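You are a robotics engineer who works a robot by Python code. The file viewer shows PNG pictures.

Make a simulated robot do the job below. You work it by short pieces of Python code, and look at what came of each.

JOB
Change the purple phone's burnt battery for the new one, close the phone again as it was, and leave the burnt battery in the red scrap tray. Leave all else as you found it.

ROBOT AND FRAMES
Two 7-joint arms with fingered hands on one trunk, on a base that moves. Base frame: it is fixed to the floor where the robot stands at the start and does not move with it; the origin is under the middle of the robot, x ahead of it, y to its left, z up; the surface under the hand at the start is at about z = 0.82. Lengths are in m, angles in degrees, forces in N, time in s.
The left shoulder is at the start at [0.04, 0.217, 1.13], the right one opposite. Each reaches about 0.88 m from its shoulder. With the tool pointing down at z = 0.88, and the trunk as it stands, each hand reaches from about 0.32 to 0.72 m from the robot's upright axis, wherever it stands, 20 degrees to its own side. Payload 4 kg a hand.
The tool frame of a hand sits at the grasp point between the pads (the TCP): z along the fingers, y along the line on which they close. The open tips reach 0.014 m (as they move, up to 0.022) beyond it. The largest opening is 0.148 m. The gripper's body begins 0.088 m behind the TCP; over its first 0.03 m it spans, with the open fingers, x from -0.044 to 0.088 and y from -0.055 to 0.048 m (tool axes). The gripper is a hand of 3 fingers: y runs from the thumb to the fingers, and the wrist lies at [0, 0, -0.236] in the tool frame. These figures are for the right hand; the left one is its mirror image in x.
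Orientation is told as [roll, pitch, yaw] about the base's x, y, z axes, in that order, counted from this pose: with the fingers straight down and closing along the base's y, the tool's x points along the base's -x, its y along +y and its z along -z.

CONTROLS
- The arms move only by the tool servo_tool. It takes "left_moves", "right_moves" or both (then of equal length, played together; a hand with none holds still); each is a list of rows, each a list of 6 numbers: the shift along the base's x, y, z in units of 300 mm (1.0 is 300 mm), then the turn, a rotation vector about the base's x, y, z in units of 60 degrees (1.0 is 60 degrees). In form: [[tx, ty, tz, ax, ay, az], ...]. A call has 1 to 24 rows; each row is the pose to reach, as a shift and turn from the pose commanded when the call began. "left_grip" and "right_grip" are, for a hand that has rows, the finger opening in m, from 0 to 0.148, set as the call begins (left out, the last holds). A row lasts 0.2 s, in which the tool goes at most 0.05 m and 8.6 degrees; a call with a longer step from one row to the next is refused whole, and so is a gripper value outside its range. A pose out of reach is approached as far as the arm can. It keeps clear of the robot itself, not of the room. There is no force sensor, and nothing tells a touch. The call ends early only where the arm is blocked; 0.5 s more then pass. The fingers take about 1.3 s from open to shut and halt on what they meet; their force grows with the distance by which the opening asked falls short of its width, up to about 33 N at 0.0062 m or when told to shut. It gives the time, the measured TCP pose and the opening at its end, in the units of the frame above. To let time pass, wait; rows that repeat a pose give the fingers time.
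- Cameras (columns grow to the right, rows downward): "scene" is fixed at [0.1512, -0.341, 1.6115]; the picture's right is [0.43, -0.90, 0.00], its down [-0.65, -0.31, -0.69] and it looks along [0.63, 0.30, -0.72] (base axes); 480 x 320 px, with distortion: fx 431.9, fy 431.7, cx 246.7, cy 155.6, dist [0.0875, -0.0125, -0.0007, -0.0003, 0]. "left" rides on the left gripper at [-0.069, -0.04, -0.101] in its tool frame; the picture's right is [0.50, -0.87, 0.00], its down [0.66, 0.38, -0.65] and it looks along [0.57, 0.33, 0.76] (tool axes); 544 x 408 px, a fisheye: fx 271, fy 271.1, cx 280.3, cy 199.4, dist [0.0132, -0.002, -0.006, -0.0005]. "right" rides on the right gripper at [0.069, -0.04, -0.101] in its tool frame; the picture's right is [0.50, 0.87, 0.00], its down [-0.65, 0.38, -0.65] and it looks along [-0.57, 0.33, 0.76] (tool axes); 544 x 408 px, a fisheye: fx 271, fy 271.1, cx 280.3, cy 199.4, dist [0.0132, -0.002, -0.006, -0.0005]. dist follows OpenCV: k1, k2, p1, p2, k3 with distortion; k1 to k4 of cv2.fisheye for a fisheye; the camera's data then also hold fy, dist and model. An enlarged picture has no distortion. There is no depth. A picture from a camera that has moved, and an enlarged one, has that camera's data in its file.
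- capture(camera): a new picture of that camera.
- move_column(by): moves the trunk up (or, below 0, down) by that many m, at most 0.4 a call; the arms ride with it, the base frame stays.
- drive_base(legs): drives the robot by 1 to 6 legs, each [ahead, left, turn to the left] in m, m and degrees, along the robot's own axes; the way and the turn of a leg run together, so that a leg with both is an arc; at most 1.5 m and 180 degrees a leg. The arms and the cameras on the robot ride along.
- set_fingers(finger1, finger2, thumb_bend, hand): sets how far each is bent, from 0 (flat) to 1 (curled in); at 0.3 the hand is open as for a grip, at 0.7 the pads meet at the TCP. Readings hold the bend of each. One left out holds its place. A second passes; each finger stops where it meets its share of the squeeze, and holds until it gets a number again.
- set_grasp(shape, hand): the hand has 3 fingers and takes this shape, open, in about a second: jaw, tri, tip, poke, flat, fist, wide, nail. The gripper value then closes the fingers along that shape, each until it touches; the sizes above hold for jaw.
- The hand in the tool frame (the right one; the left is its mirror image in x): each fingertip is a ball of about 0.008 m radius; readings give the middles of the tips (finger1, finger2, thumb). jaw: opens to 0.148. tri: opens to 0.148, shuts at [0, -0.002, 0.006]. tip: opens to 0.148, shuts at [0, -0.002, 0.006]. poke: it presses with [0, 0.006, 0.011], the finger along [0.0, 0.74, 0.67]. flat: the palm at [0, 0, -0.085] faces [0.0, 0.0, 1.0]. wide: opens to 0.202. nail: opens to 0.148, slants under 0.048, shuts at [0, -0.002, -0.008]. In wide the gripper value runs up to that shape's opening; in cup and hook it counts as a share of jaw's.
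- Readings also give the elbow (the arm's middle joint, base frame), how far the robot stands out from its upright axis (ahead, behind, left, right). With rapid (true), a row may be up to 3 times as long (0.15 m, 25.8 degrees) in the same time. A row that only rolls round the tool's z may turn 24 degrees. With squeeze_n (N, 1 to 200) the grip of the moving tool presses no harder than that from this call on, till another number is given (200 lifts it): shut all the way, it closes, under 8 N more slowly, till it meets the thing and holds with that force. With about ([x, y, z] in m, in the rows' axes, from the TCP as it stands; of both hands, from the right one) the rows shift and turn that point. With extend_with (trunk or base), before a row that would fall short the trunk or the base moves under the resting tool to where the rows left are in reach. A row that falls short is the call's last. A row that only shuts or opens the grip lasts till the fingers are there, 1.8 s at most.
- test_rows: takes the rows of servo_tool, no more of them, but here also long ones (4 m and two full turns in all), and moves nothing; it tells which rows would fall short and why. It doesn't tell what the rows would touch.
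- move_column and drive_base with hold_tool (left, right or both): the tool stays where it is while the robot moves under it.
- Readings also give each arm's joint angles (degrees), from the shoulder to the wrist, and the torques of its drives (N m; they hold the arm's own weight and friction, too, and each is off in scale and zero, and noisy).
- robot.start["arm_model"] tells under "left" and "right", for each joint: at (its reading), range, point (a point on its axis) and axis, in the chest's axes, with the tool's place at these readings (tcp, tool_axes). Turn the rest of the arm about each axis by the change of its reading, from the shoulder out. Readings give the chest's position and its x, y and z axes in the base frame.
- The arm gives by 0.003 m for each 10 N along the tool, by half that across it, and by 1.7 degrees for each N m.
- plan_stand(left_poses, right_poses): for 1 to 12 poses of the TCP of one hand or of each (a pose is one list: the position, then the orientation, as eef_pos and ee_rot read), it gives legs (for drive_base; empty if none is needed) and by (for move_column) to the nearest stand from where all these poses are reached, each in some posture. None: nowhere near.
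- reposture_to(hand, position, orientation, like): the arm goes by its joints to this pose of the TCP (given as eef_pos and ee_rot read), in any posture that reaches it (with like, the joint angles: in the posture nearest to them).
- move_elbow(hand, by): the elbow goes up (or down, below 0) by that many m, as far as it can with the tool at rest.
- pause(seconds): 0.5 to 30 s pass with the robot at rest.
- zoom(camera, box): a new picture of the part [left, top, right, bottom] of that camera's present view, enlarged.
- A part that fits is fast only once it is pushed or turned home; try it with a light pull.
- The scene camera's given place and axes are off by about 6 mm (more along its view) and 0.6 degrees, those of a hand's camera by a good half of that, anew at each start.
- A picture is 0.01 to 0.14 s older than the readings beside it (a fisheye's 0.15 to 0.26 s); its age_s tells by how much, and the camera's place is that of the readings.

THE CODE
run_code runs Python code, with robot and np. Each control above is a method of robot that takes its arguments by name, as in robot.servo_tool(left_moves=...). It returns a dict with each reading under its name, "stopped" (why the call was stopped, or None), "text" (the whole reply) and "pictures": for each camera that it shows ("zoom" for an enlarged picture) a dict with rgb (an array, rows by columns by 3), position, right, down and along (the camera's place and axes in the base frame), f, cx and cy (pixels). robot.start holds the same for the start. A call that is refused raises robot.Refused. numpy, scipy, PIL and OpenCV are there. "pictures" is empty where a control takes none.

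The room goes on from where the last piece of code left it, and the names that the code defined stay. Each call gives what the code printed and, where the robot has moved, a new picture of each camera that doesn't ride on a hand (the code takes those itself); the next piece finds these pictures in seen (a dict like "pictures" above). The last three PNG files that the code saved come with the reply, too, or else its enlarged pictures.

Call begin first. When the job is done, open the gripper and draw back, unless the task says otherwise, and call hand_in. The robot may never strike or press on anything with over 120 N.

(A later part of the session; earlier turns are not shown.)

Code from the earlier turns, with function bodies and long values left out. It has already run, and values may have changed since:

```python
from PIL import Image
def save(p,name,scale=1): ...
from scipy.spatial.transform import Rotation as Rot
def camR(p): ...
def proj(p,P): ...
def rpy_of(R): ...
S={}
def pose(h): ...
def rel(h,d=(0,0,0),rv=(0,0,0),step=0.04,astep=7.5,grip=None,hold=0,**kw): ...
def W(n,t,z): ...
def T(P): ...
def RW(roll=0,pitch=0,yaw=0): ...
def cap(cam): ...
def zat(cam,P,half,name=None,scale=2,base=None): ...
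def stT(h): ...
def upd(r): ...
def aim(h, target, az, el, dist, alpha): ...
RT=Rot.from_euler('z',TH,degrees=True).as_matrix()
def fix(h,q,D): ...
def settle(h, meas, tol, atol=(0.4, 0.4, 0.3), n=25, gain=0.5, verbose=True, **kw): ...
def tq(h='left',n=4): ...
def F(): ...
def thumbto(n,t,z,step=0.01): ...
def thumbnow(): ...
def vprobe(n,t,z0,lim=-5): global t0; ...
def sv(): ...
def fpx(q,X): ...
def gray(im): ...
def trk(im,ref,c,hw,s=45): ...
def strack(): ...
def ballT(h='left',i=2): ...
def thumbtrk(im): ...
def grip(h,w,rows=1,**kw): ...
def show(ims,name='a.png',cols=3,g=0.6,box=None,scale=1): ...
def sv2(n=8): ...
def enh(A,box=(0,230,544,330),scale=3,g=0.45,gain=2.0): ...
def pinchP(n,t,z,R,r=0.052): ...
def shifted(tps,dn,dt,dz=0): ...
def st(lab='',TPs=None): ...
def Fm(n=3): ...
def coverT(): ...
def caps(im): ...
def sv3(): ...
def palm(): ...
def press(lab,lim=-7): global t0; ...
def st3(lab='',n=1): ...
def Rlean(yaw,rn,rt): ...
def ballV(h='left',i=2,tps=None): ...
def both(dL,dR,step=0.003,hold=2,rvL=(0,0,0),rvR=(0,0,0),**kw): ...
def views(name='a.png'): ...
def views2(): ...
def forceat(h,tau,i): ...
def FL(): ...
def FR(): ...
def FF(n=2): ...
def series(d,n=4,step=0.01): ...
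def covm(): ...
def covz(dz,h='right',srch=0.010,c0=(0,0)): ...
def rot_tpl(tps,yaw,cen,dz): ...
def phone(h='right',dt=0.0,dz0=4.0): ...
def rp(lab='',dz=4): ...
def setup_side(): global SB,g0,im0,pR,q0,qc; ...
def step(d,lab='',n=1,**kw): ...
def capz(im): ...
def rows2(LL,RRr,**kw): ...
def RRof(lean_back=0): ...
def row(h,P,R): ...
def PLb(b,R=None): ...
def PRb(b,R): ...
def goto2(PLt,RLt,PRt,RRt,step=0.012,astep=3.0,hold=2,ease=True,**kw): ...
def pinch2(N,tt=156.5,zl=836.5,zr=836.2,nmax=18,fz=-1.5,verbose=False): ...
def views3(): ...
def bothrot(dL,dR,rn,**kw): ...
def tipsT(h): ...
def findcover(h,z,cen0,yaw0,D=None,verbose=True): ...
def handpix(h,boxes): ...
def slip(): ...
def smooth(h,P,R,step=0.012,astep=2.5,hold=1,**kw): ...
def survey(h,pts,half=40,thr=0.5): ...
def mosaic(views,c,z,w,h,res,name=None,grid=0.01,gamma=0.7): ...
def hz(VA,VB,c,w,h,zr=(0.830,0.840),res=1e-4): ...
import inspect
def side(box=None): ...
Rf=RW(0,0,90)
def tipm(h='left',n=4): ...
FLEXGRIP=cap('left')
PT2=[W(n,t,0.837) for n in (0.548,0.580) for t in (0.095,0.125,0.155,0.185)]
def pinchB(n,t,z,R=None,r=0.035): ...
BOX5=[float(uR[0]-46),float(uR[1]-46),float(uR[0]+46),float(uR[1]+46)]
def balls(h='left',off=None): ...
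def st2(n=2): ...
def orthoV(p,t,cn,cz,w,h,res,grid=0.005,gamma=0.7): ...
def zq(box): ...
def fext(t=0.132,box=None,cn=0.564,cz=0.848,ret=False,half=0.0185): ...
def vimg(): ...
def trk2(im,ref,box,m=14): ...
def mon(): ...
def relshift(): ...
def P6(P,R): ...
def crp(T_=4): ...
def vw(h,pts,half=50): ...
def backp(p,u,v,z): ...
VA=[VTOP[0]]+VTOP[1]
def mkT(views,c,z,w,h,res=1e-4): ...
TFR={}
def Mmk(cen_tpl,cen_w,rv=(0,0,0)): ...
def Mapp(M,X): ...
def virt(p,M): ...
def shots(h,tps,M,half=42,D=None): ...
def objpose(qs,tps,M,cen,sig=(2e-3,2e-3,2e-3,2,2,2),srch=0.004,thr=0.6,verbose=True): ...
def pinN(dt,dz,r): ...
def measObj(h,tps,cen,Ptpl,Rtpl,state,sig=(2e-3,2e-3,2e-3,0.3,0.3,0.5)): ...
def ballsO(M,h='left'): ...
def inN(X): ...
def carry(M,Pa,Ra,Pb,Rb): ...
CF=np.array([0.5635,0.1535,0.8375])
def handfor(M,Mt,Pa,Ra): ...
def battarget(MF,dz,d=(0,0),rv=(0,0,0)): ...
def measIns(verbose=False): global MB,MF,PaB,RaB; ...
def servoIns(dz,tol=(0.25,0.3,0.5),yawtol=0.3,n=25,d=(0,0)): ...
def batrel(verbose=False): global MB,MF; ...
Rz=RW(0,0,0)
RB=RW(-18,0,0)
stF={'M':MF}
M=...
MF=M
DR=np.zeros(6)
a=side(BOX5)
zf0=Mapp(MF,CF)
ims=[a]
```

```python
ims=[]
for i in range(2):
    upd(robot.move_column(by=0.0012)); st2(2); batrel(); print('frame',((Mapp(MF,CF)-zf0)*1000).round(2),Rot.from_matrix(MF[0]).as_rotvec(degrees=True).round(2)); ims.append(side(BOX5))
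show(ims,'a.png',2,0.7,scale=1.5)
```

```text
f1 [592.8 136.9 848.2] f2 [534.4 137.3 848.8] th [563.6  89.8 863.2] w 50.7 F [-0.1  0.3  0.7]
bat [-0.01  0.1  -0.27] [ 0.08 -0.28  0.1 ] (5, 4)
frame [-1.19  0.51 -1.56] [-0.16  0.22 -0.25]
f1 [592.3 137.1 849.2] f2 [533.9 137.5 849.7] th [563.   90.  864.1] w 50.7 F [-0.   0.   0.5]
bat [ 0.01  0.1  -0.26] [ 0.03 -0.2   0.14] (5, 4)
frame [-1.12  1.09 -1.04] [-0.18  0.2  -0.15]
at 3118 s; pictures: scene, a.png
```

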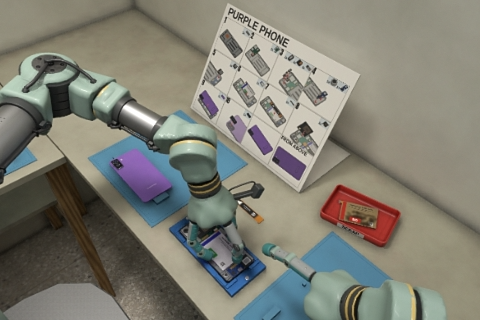

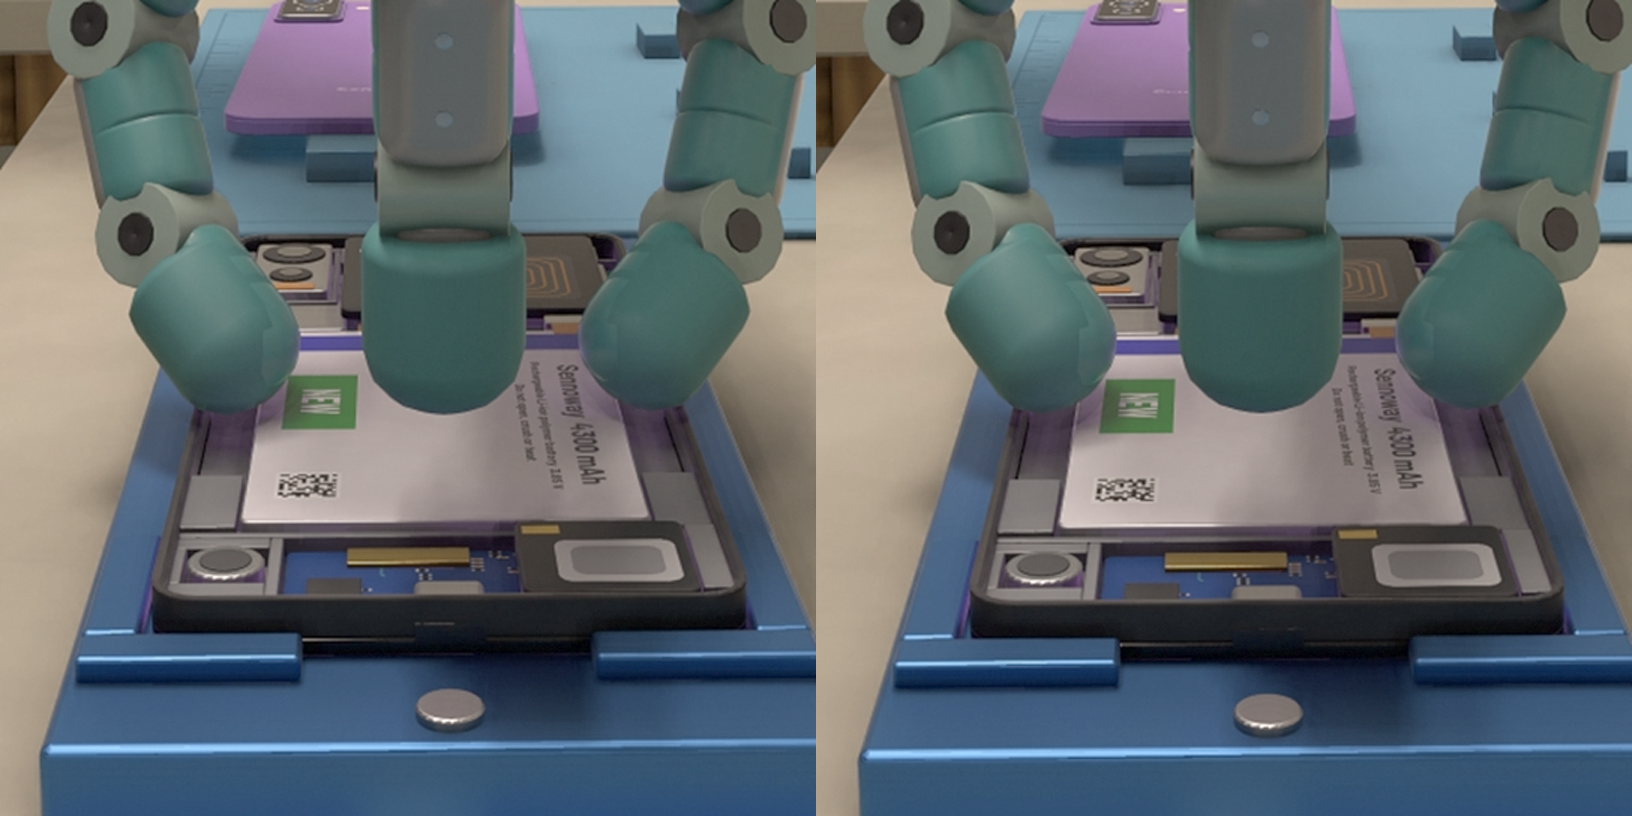

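```python
grip('left',0.059,rows=3,squeeze_n=200); t0=tq('left',3).mean(0); st2(1)
for dz in (-0.003,-0.0015,-0.001,-0.001,-0.001,-0.001):
    upd(robot.move_column(by=dz)); b,f=st2(2)
    if f[2]<-3: break
grip('left',0.051,rows=3,squeeze_n=8); st2(2); batrel(); ims=[side(BOX5)]
for i in range(3):
    upd(robot.move_column(by=0.0012)); b,f=st2(2); batrel(); ims.append(side(BOX5))
show(ims,'a.png',2,0.7)
```

```text
f1 [595.7 138.8 848.1] f2 [530.8 138.9 848.7] th [562.6  86.5 866.3] w 58.8 F [0.1 0.2 0.1]
f1 [596.  138.1 845.9] f2 [531.1 138.2 846.6] th [562.9  85.8 864.2] w 58.8 F [-0.   0.  -0.3]
f1 [595.7 137.3 843.4] f2 [532.1 137.7 843.3] th [562.5  85.1 861.6] w 58.8 F [-0.2 -0.2 -0.2]
f1 [596.7 138.3 842.7] f2 [533.1 138.7 842.6] th [563.5  86.1 860.9] w 58.7 F [-0.5 -0.1 -0.6]
f1 [596.1 137.7 843.5] f2 [532.6 139.1 842.7] th [563.3  86.1 860.7] w 58.4 F [-0.6 -0.2 -2.8]
f1 [595.7 137.5 844.5] f2 [532.  138.8 844.6] th [563.2  86.  861.4] w 58.8 F [-0.3 -0.9 -5.5]
f1 [594.9 136.4 843. ] f2 [534.2 136.9 843.5] th [564.1  88.8 859.9] w 51.0 F [ 0.4 -0.8 -4.2]
bat [-0.02  0.09 -0.26] [ 0.2  -0.08  0.15] (5, 4)
f1 [594.5 136.3 843.4] f2 [533.8 136.8 844. ] th [563.8  88.6 860.3] w 50.0 F [ 0.2 -0.1 -2.4]
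bat [-0.03  0.08 -0.28] [ 0.19 -0.17  0.12] (5, 4)
f1 [594.2 136.1 842. ] f2 [533.9 136.3 842.4] th [563.5  87.8 858.6] w 50.9 F [ 0.2 -0.7  1.7]
bat [-0.    0.1  -0.23] [ 0.16 -0.14  0.11] (5, 4)
f1 [594.  137.2 845.5] f2 [534.1 136.6 845.6] th [563.6  88.9 862.1] w 50.7 F [ 0.1 -1.3  1.6]
bat [-0.17 -0.07 -0.77] [ 0.8  -0.08 -0.12] (5, 4)
at 3138 s; pictures: scene, a.png
```

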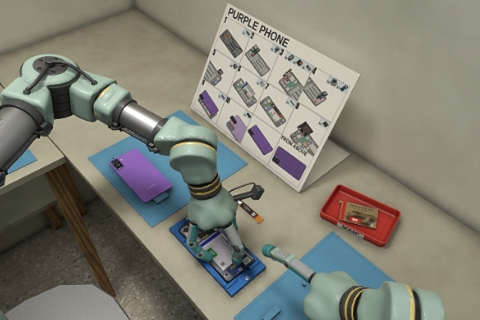

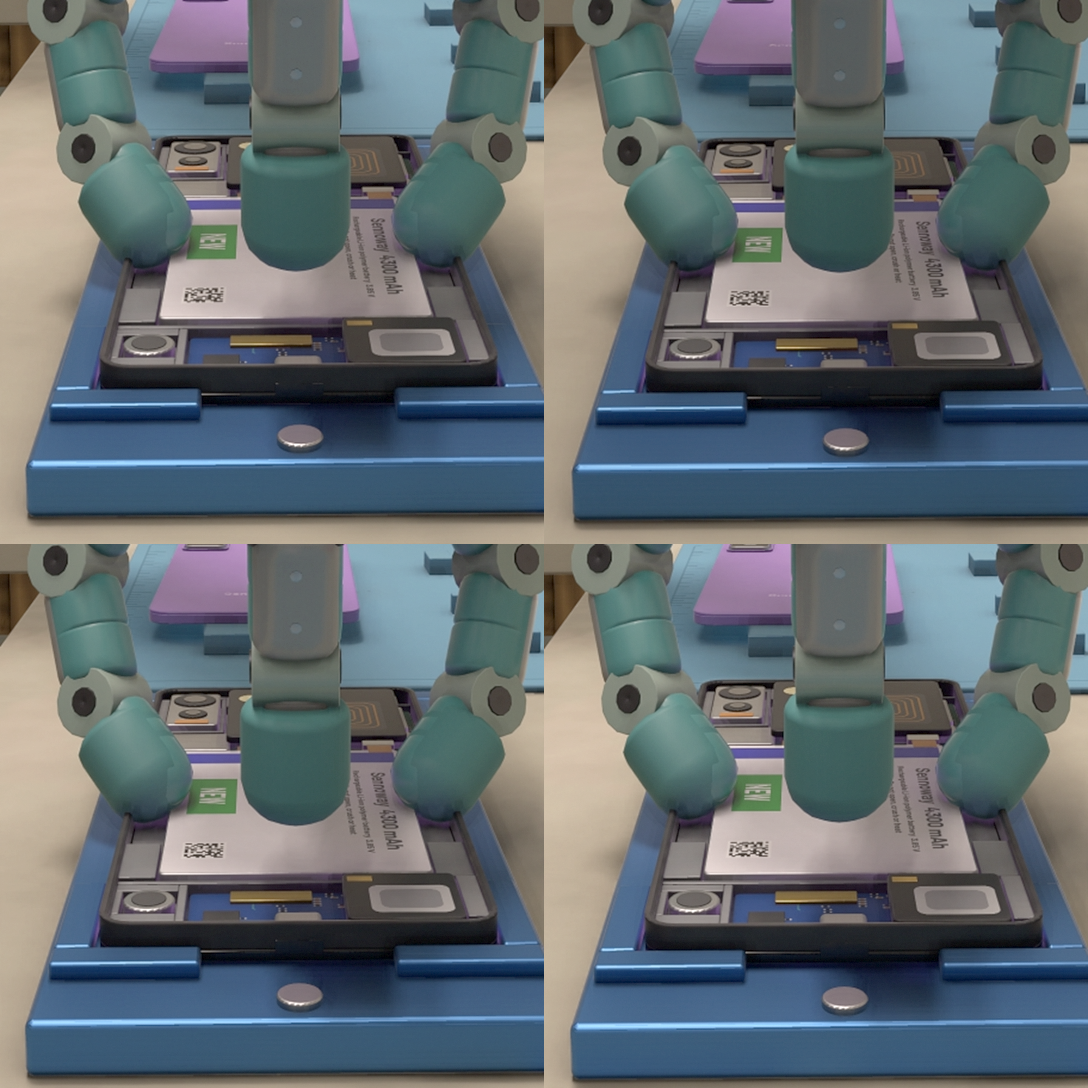

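```python
upd(robot.move_column(by=-0.0012)); st2(1); upd(robot.move_column(by=-0.001)); st2(1); batrel()
grip('left',0.062,rows=3,squeeze_n=200); st2(1); upd(robot.move_column(by=0.003)); upd(robot.move_column(by=0.007)); st2(1); batrel(True)
a=side(BOX5)
smooth('left',pose('left')[0]+W(0,0,0.03),RB,step=0.008)
Pv,Rv=aim('left',W(0.563,0.145,0.837),180,80,0.18,22)
smooth('left',Pv,Rv,step=0.015,astep=5); grip('left',0.13,rows=3); upd(robot.pause(seconds=0.5))
VBAT=survey('left',PT2); batrel(True)
mosaic([VBAT[0]]+VBAT[1],(0.563,0.138),0.837,0.13,0.085,1e-4,'a.png')
Pv,Rv=aim('left',W(0.681,0.186,0.823),180,80,0.18,22)
smooth('left',Pv,Rv,step=0.015,astep=5); upd(robot.pause(seconds=0.5))
VFX=vw('left',[W(0.681,0.186+d,0.823) for d in (-0.035,0,0.035)],40)
mosaic(VFX,(0.681,0.186),0.8232,0.12,0.05,1e-4,'b.png')
```

```text
f1 [592.4 137.8 843.3] f2 [532.5 137.1 843.5] th [562.1  89.4 859.9] w 50.7 F [-0.2 -0.8  2.4]
f1 [595.4 139.  843.7] f2 [535.5 138.3 843.8] th [565.   90.6 860.2] w 50.6 F [ 0.6 -2.9 -0.4]
bat [ 0.02  0.14 -0.15] [-0.01 -0.23  0.17] (5, 4)
f1 [595.1 137.  843.9] f2 [534.6 138.  844.4] th [564.2  81.7 862.2] w 59.7 F [-0.4  1.8  1.8]
f1 [597.4 138.4 853. ] f2 [530.7 140.3 852.1] th [563.7  83.9 871.5] w 61.6 F [-0.   0.2  0.3]
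  obj [('cqr', 0.99), ('spk', 0.99), ('gold', 0.96), ('motor', 0.88), ('chip', 0.76), ('lens1', 0.86)] rms 0.014 cen [564.38 152.18 835.95] rv [ 0.05  0.1  -0.26]
  obj [('qr', 0.99), ('new', 0.99), ('mah', 0.99), ('sen', 0.9), ('txt', 0.99)] rms 0.005 cen [564.53 136.97 835.42] rv [0.01 0.08 7.36]
bat [ 0.02  0.14 -0.16] [-0.05 -0.01  0.17] (5, 6)
locate left [('SR', 0.67)] rms mm 0.005
  obj [('cqr', 0.97), ('coil', 0.95), ('spk', 0.99), ('gold', 0.99), ('motor', 0.99), ('chip', 0.96), ('lens1', 0.94), ('dot', 0.99)] rms 0.037 cen [564.69 152.9  836.7 ] rv [-0.06  0.04 -0.29]
  obj [('qr', 0.99), ('new', 0.99), ('mah', 0.99), ('sen', 0.99), ('txt', 0.99)] rms 0.013 cen [564.87 137.65 836.04] rv [ 0.08 -0.04  7.29]
bat [ 0.05  0.1  -0.33] [ 0.14 -0.07  0.13] (5, 8)
at 3158 s; pictures: scene, a.png, b.png
```

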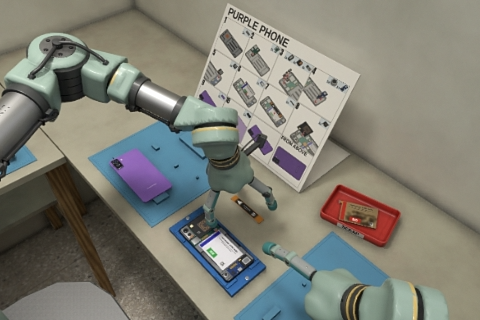

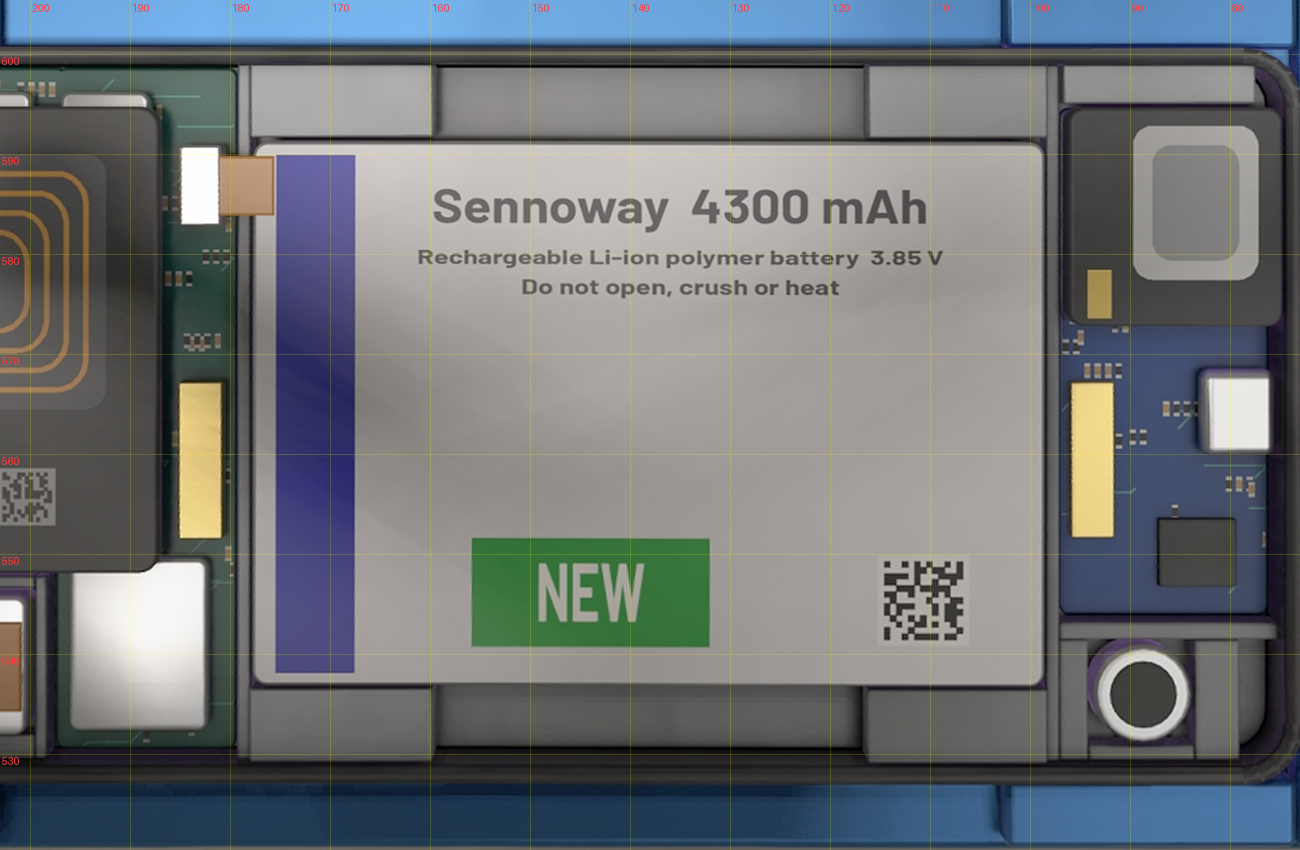

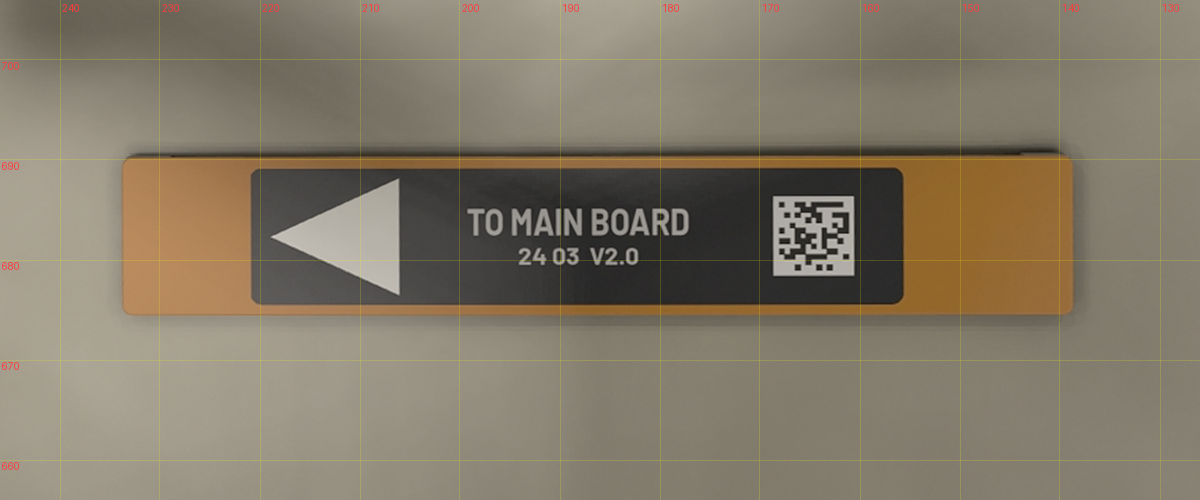

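```python
CX=np.array([0.55865,0.1382,0.8378])
TX={'tri':mkT(VA,(0.5586,0.1635),0.8378,0.017,0.0125),'txt':mkT(VA,(0.5586,0.1400),0.8378,0.024,0.008),'qr':mkT(VA,(0.5587,0.1164),0.8378,0.010,0.010),'lab':mkT(VA,(0.5587,0.1085),0.8378,0.005,0.0152)}
MX=Mmk(CX,(0.6824,0.1863,0.8232))
MX,k=objpose(VFX[1:],TX,MX,CX,sig=(2e-3,2e-3,2e-3,0.3,0.3,1))
# pose of the flex in the hand in the earlier, good grip
pg=fix('left',FLEXGRIP,np.zeros(6)); pn=fix('left',cap('left'),np.zeros(6)); Pn,Rn_=pose('left')
Rg=camR(pg)@camR(pn).T@Rn_; Pg=pg['position']+camR(pg)@camR(pn).T@(Pn-pn['position']); print(T(Pg)*1000,rpy_of(RT.T@Rg))
Mg=Mmk(CX,T(Pg)+np.array([0.0065,0,0.001])); Mg,k=objpose([pg],TX,Mg,CX,sig=(2e-3,2e-3,2e-3,1,3,2),thr=0.4); print('flex rel TCP',((Mapp(Mg,CX)-T(Pg))*1000).round(2))
upd(robot.set_grasp(shape='nail',hand='left')); grip('left',0.036,rows=3,squeeze_n=200)
smooth('left',W(0.6772,0.186,0.860),Rf,step=0.012,astep=5); smooth('left',W(0.6772,0.186,0.829),Rf,step=0.006); upd(robot.pause(seconds=0.5)); stT('left')
stX={'M':MX}
def flexP(dn,dz): return W(CX[0]+dn,CX[1],CX[2]+dz)
ok,MX=settle('left',measObj('left',TX,CX,flexP(-0.0050,0.005),Rf,stX,sig=(2e-3,2e-3,2e-3,0.2,0.2,1)),np.array([0.0005,0.0015,0.0015]),n=12); print(stX['k'])
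pr=cap('right'); uR=proj(pr,W(0.680,0.170,0.825)); BOX4=[float(uR[0]-22),float(uR[1]-22),float(uR[0]+22),float(uR[1]+22)]
show([side(BOX4)],'a.png',1,0.7,scale=2); save(zat('left',W(0.682,0.186,0.823),120),'b.png',2)
```

```text
obj [('tri', 0.96), ('txt', 0.98), ('qr', 0.99), ('lab', 0.97)] rms 0.012 cen [682.25 186.41 822.61] rv [-0.11  0.   -0.14]
[556.1313 134.6366 845.0575] [ 0.0415  0.1257 90.5106]
  obj [('tri', 0.79), ('txt', 0.55), ('qr', 0.57), ('lab', 0.79)] rms 0.012 cen [562.52 136.95 845.25] rv [ 0.33  0.01 -0.11]
flex rel TCP [6.38 2.32 0.19]
left ntz [0.6777 0.187  0.8301] rpyT [-0.3  -0.2  90.32] w 0.0356 q [85.0, 30.8, -98.8, 82.5, -121.3, 93.3, 24.8] t 3166.5
0 err [-0.39 -0.71 -1.97] [-0.39  0.3  -0.53] 
2 err [-0.44  1.43  0.35] [-0.22  0.1  -0.2 ] OK
4
at 3169 s; pictures: scene, a.png, b.png
```

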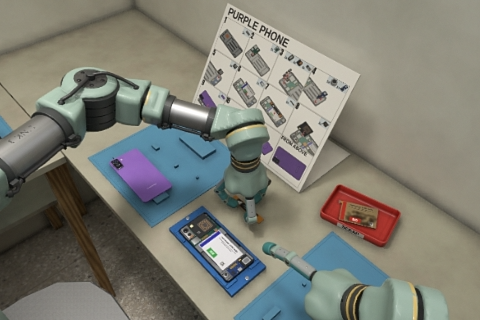

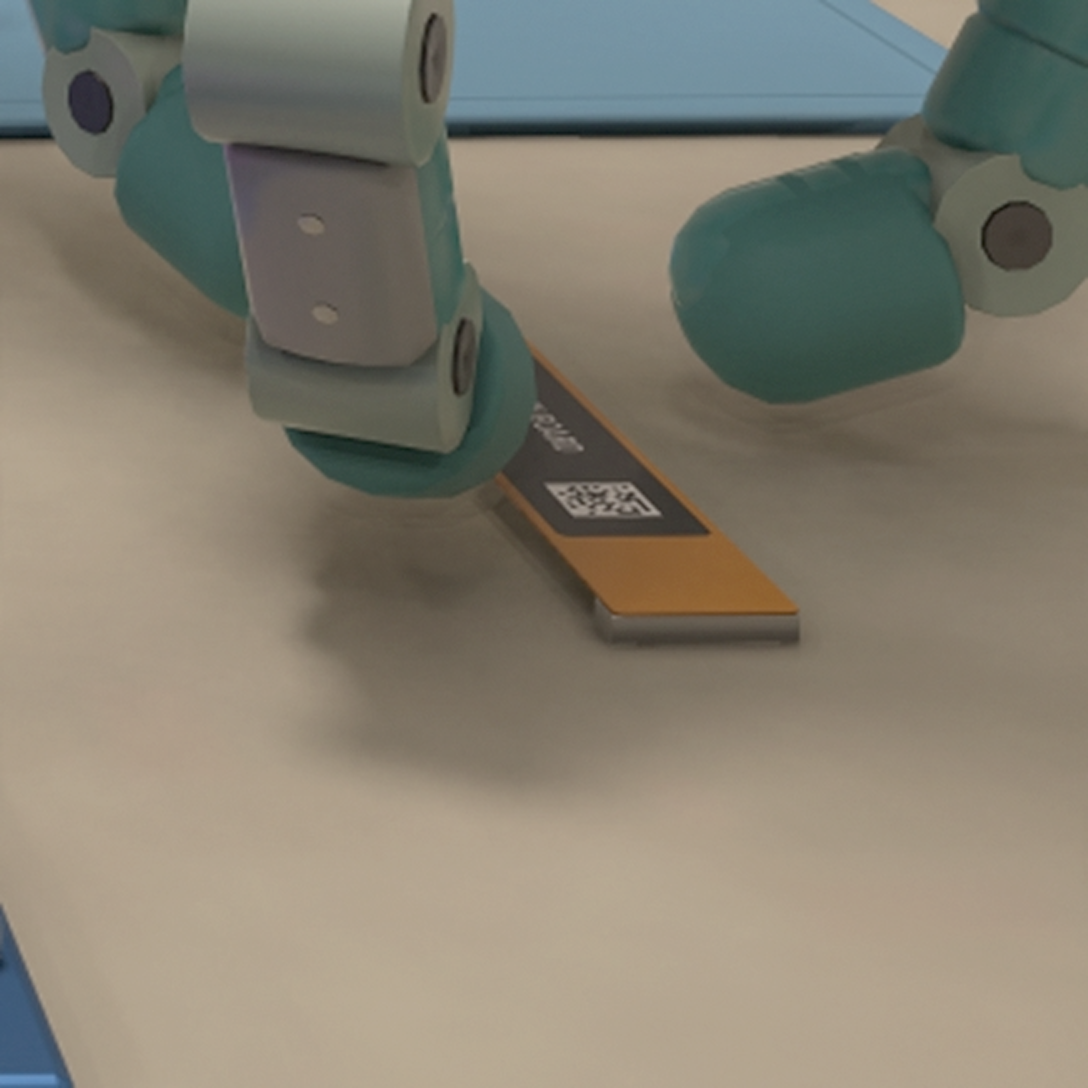

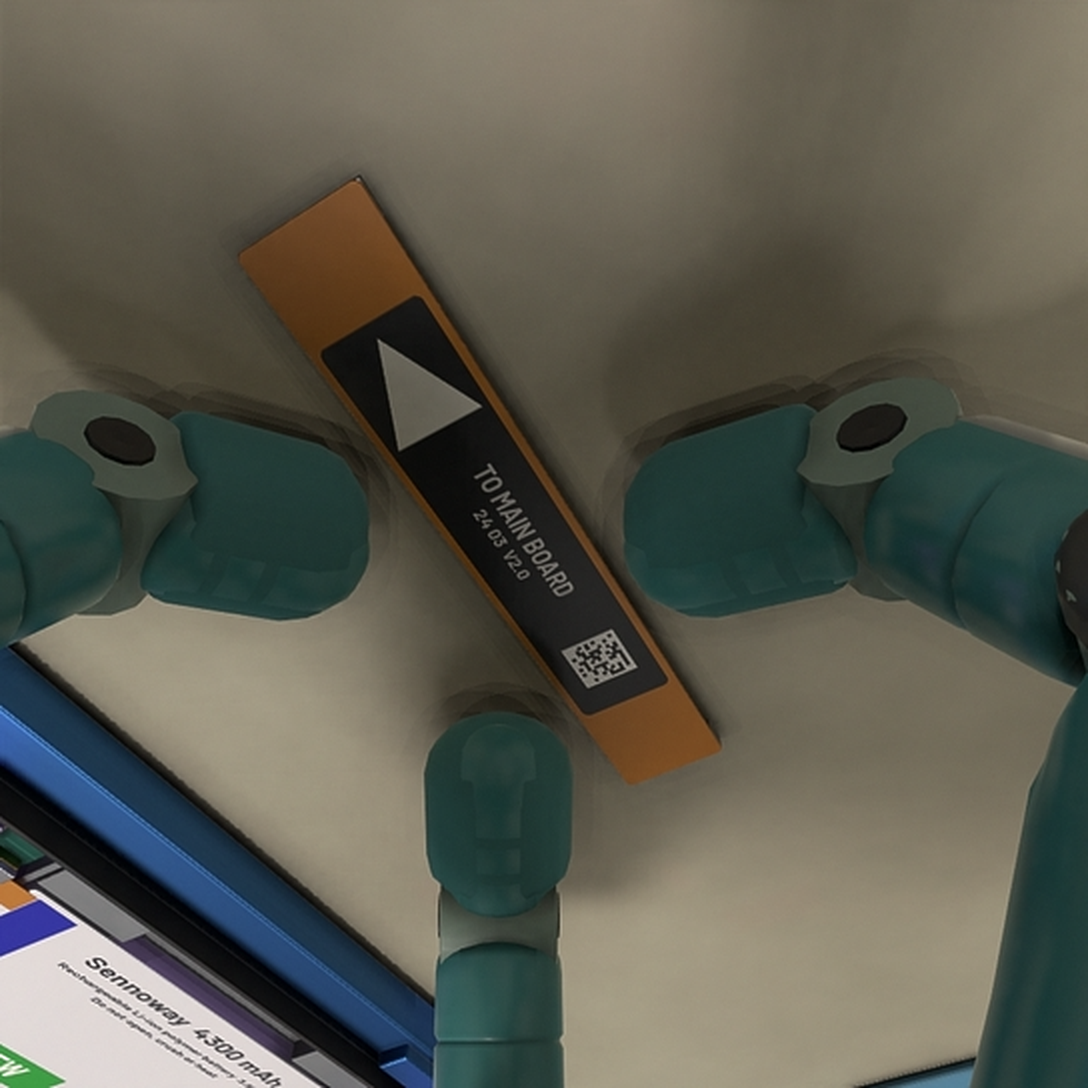

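```python
def tcpInX(verbose=False):
    global MX
    MX,k=objpose(shots('left',TX,MX),TX,MX,CX,sig=(2e-3,2e-3,2e-3,1,3,2),verbose=verbose,thr=0.5)
    d=(MX[0].T@(T(pose('left')[0])-MX[1])-CX)*1000; print('tcp in flex',d.round(2),Rot.from_matrix(MX[0]).as_rotvec(degrees=True).round(1),k); return d
t0=tq('left',3).mean(0); d=tcpInX()
upd(robot.move_column(by=-(d[2]-0.5)/1000)); tipm(n=2); d=tcpInX()
upd(robot.move_column(by=-(d[2]+1.3)/1000)); tipm(n=2); d=tcpInX(); ims=[side(BOX4)]
grip('left',0.026,rows=3,squeeze_n=5); tipm(n=1); d=tcpInX()
grip('left',0.012,rows=3,squeeze_n=5); tipm(n=2); d=tcpInX(); ims.append(side(BOX4))
for i in range(2):
    Pa,Ra=pose('left'); upd(robot.move_column(by=0.002)); tipm(n=1); d=tcpInX(); ims.append(side(BOX4))
show(ims,'a.png',2,0.7)
```

```text
tcp in flex [-3.96 -0.71  4.62] [-0.7  0.  -0. ] 4
r [25.7 26.4 26.2] zt [-7.5 -7.9 -7.8] w 35.6 P [678.  187.3 825. ] F [ 0.2 -0.1 -0.8]
tcp in flex [-4.02  1.58  3.16] [-0.9  0.1  0.2] 4
r [26.4 26.4 26.2] zt [-7.8 -7.9 -7.8] w 36.4 P [678.4 186.9 820.2] F [-0.1 -0.1 -1.5]
tcp in flex [-3.8  -1.36 -2.63] [-0.6  0.1  0. ] 4
r [20.8 20.6 21. ] zt [-8.3 -8.2 -8.1] w 25.4 P [678.5 187.  820.1] F [-0.1 -0.3 -1. ]
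tcp in flex [-3.86 -1.58 -2.88] [-0.5  0.1  0. ] 4
r [15.5 15.  16.1] zt [-11.4 -10.2  -9.5] w 18.5 P [678.5 186.9 820.2] F [-0.3  0.2 -1.7]
tcp in flex [-3.96 -1.76 -3.17] [-0.4  0.2  0.8] 4
r [12.7 12.9 14. ] zt [-10.9 -10.9 -10.3] w 16.4 P [678.  186.5 821.8] F [-0.1 -0.2 -0.4]
tcp in flex [-4.91 -0.99 -2.9 ] [-0.1  0.2  0.6] 4
r [13.1 12.4 13.1] zt [-8.4 -8.9 -9.3] w 10.8 P [678.3 186.2 824.3] F [ 0.1  0.2 -0.4]
tcp in flex [-6.32 -1.38  0.08] [-0.1  0.2 -0.1] 1
at 3180 s; pictures: scene, a.png
```

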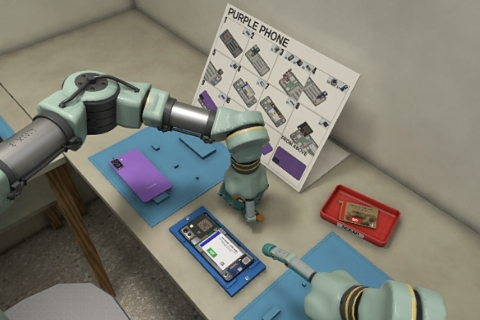

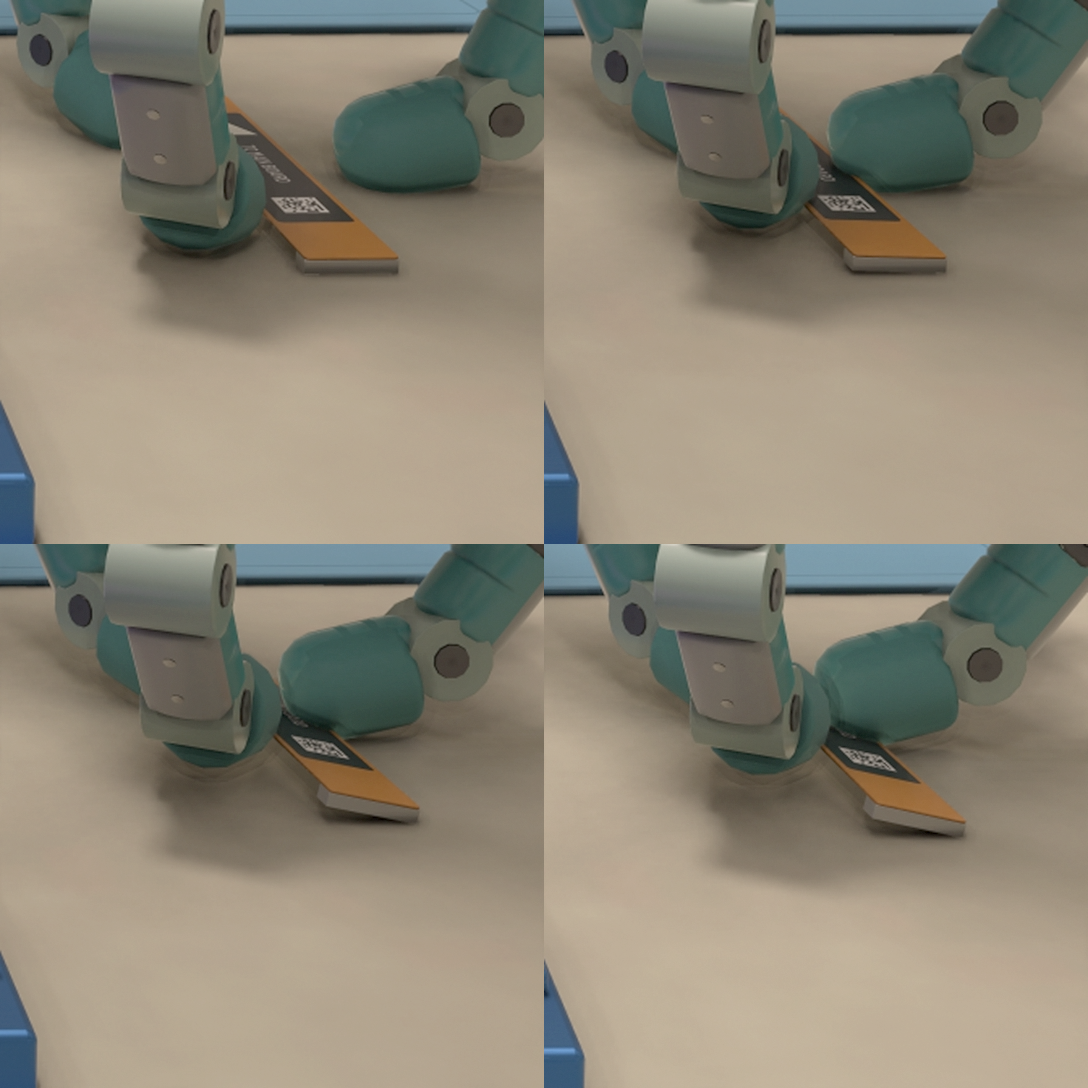

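```python
upd(robot.move_column(by=-0.002)); grip('left',0.022,rows=3,squeeze_n=10); grip('left',0.036,rows=3); tipm(n=1); ims=[side(BOX4)]
def tcpInX(verbose=False,tilt=0.15,srch=0.004):
    global MX
    yaw=Rot.from_matrix(MX[0]).as_rotvec(degrees=True)[2]; Mg=Mmk(CX,Mapp(MX,CX),(0,0,yaw))
    MX,k=objpose(shots('left',TX,Mg),TX,Mg,CX,sig=(2e-3,2e-3,2e-3,tilt,tilt,2),verbose=verbose,thr=0.5,srch=srch)
    d=(MX[0].T@(T(pose('left')[0])-MX[1])-CX)*1000; print('tcp in flex',d.round(2),Rot.from_matrix(MX[0]).as_rotvec(degrees=True).round(1),k,'read',(T(pose('left')[0])*1000).round(1)); return d
MX=Mmk(CX,(0.683,0.187,0.8232)); d=tcpInX(True,srch=0.006); d=tcpInX()
upd(robot.move_column(by=0.002)); upd(robot.pause(seconds=0.5)); d=tcpInX()
upd(robot.move_column(by=0.002)); upd(robot.pause(seconds=0.5)); d=tcpInX(); ims.append(side(BOX4))
show(ims,'a.png',2,0.7)
```

```text
r [26.7 25.3 24.3] zt [-8.5 -7.8 -8.5] w 35.1 P [677.  186.8 821.8] F [-0.5 -0.2 -1.5]
objpose: nothing matched
tcp in flex [-5.96 -0.23 -1.4 ] [0. 0. 0.] 0 read [677.  186.8 821.8]
objpose: nothing matched
tcp in flex [-5.96 -0.23 -1.4 ] [0. 0. 0.] 0 read [677.  186.8 821.8]
objpose: nothing matched
tcp in flex [-4.1   0.51  1.1 ] [0. 0. 0.] 0 read [678.9 187.5 824.3]
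objpose: nothing matched
tcp in flex [-5.1   0.87  1.5 ] [0. 0. 0.] 0 read [677.9 187.9 824.7]
at 3188 s; pictures: scene, a.png
```

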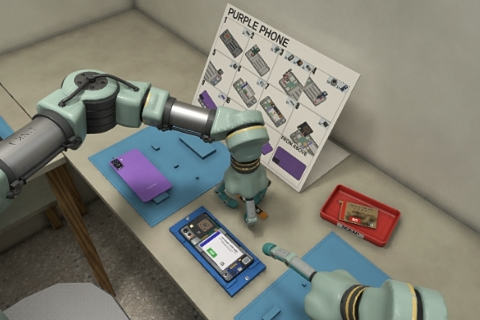

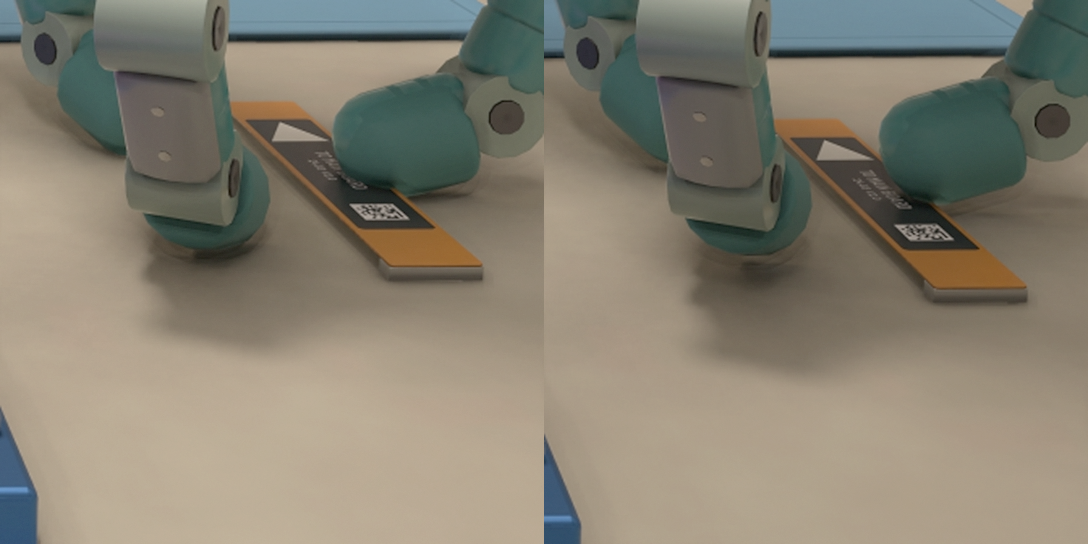

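```python
upd(robot.move_column(by=0.005)); upd(robot.pause(seconds=0.5))
MX=Mmk(CX,(0.694,0.187,0.8232)); d=tcpInX(True,srch=0.008)
stX={'M':MX}
ok,MX=settle('left',measObj('left',TX,CX,flexP(-0.0052,0.005),Rf,stX,sig=(2e-3,2e-3,2e-3,0.15,0.15,1)),np.array([0.0004,0.0015,0.0015]),n=14); print(stX['k'])
d=tcpInX(True)
for i in range(2):
    upd(robot.move_column(by=-0.0015)); upd(robot.pause(seconds=0.5)); d=tcpInX()
pr=cap('right'); uR=proj(pr,W(0.692,0.170,0.825)); BOX4=[float(uR[0]-22),float(uR[1]-22),float(uR[0]+22),float(uR[1]+22)]
show([side(BOX4)],'a.png',1,0.7,scale=2)
```

```text
obj [('tri', 0.95), ('txt', 0.74), ('qr', 0.59), ('lab', 0.97)] rms 0.007 cen [695.81 187.41 824.64] rv [-0.02 -0.   -0.29]
tcp in flex [-18.45  -0.71   5.06] [-0.  -0.  -0.3] 4 read [677.4 186.8 829.7]
0 err [13.26  0.7  -0.01] [ 0.07  0.1  -0.31] 
12 err [-0.2   0.57  0.63] [ 0.08  0.4  -0.22] OK
4
  obj [('tri', 0.96), ('txt', 0.94), ('qr', 0.98), ('lab', 0.96)] rms 0.018 cen [695.37 188.72 824.07] rv [-0.06 -0.   -0.33]
tcp in flex [-5.06 -0.68  4.12] [-0.1 -0.  -0.3] 4 read [690.3 188.1 828.2]
tcp in flex [-7.8   1.63  3.45] [-0.1 -0.  -0.3] 4 read [689.5 189.1 826.6]
tcp in flex [-6.22 -0.7   0.62] [-0.1 -0.  -0.5] 4 read [690.4 188.2 824.5]
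at 3207 s; pictures: scene, a.png
```

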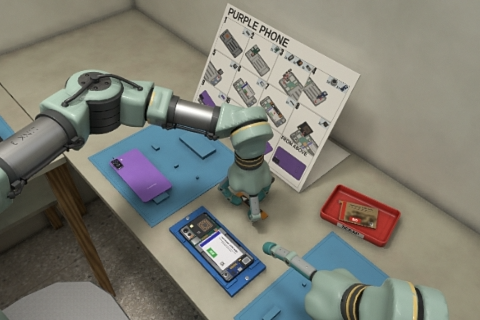

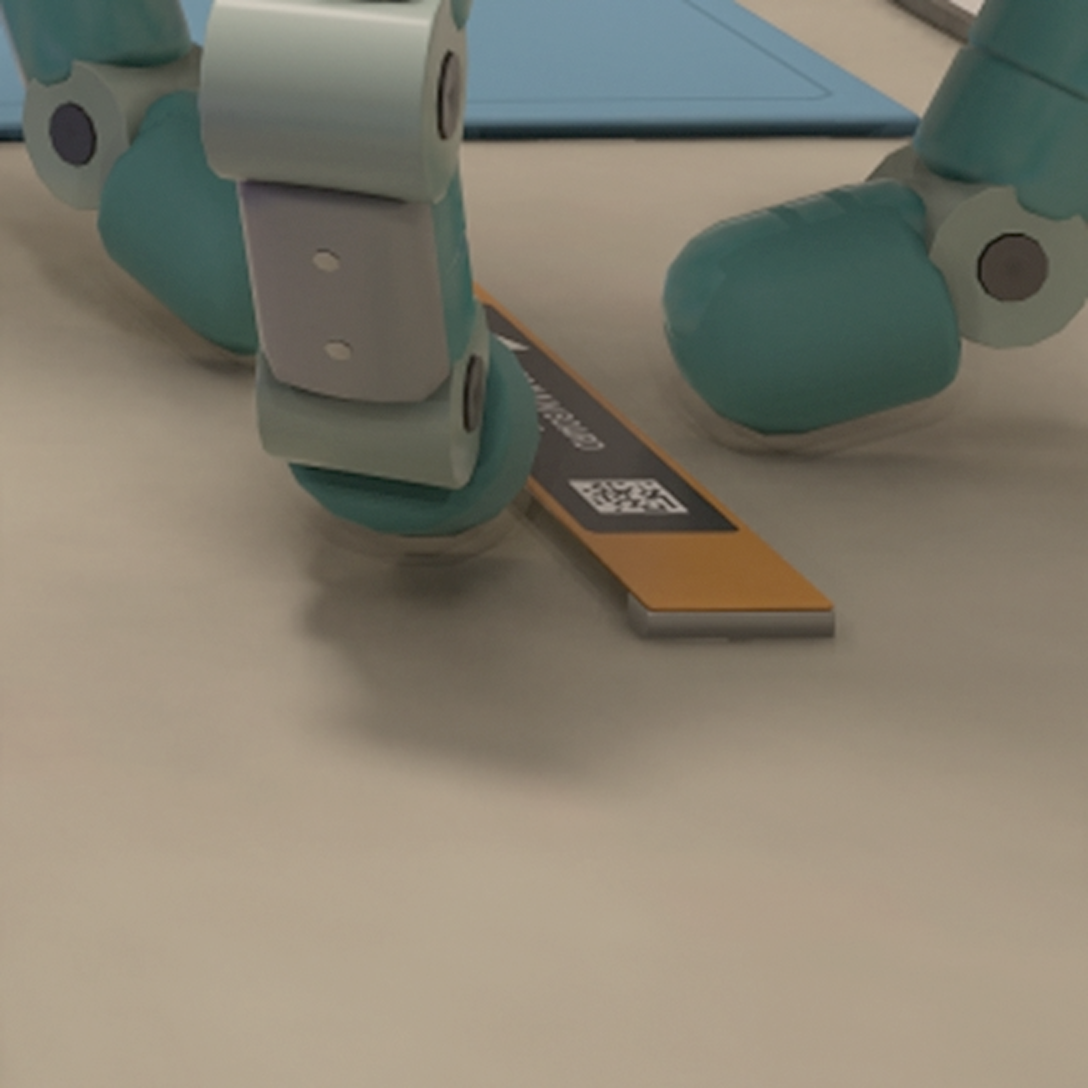

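```python
def still(h='left',n=8):
    last=None
    for i in range(n):
        upd(robot.pause(seconds=0.5)); cur=(tuple(S[h+'_eef_pos']),tuple(S[h+'_ee_rot']))
        if cur==last: return i
        last=cur
    return -1
print(still()); d=tcpInX(); print(still()); d=tcpInX()
upd(robot.move_column(by=-(d[2]+0.7)/1000)); print(still()); d=tcpInX(); tipm(n=1)
```

```text
2
tcp in flex [-6.2  -0.64  0.63] [-0.1 -0.  -0.5] 4 read [690.4 188.3 824.5]
1
tcp in flex [-6.18 -0.6   0.73] [-0.1  0.  -0.5] 4 read [690.4 188.3 824.5]
4
tcp in flex [-6.88 -0.43  1.23] [-0.  -0.  -0.4] 4 read [690.3 187.3 824.1]
r [26.7 25.3 26.4] zt [-8.5 -7.8 -8. ] w 35.3 P [690.3 187.3 824.1] F [-0.1 -0.2 -0.1]
at 3213 s; pictures: scene, 9814_zoom.png, 9815_zoom.png, 9816_zoom.png
```

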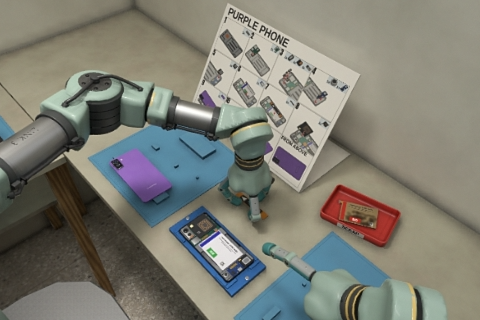

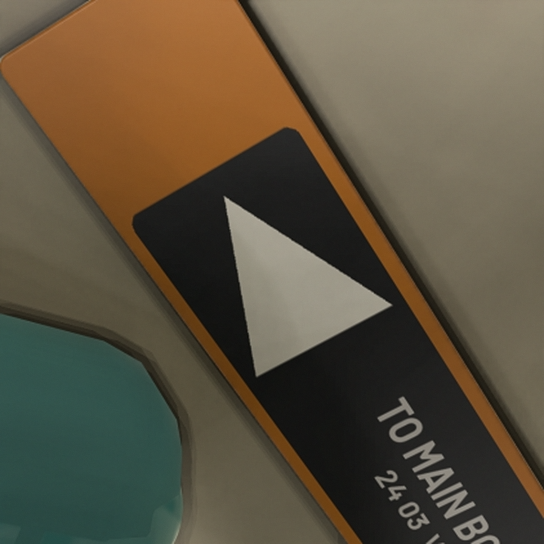

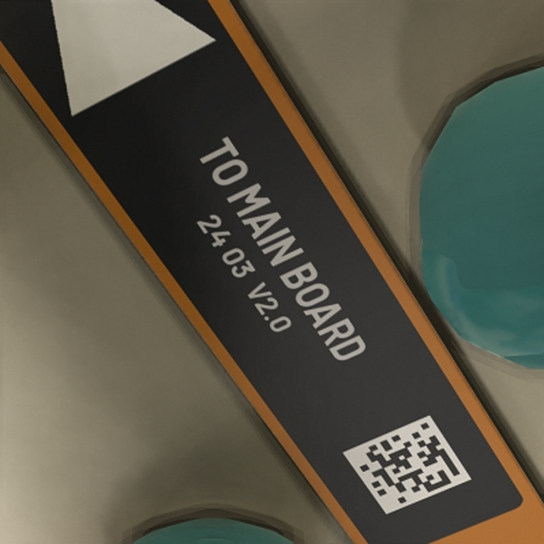

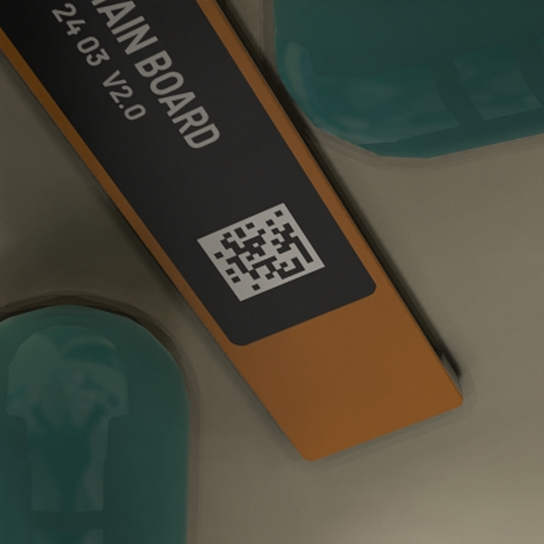

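```python
def camtool(h='left'):
    p=cap(h); P,R=pose(h); return (R.T@(p['position']-P)*1000).round(2),Rot.from_matrix(R.T@camR(p)).as_rotvec(degrees=True).round(2)
print(camtool()); 
def handpix_pose(h,p):
    c=np.array([-0.069 if h=='left' else 0.069,-0.04,-0.101]); R=camR(p)@CAMT[h].T; return p['position']-R@c,R
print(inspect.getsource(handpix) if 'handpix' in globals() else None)
for i in range(3):
    upd(robot.move_column(by=(0.001,-0.001,-0.001)[i])); print(still()); print(camtool(),S['chest position'],S['left_joint angles']); d=tcpInX()
Image.fromarray(side(BOX4)).save('a.png')
```

```text
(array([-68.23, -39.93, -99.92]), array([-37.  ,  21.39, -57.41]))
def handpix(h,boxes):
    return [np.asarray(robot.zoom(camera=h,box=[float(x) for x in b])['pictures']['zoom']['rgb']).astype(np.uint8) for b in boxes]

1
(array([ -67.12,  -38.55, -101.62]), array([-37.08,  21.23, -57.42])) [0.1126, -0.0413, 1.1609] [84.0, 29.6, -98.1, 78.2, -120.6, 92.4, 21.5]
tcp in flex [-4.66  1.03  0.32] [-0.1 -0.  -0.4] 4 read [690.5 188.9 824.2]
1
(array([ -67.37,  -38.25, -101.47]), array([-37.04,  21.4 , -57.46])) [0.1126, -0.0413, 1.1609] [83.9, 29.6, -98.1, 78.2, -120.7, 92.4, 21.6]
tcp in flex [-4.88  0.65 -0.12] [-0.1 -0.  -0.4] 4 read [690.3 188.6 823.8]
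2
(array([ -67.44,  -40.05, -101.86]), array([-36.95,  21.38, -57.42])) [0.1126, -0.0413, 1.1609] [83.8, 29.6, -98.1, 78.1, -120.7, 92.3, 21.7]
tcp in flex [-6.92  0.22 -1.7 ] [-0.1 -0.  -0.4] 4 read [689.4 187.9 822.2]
at 3218 s; pictures: scene, a.png
```

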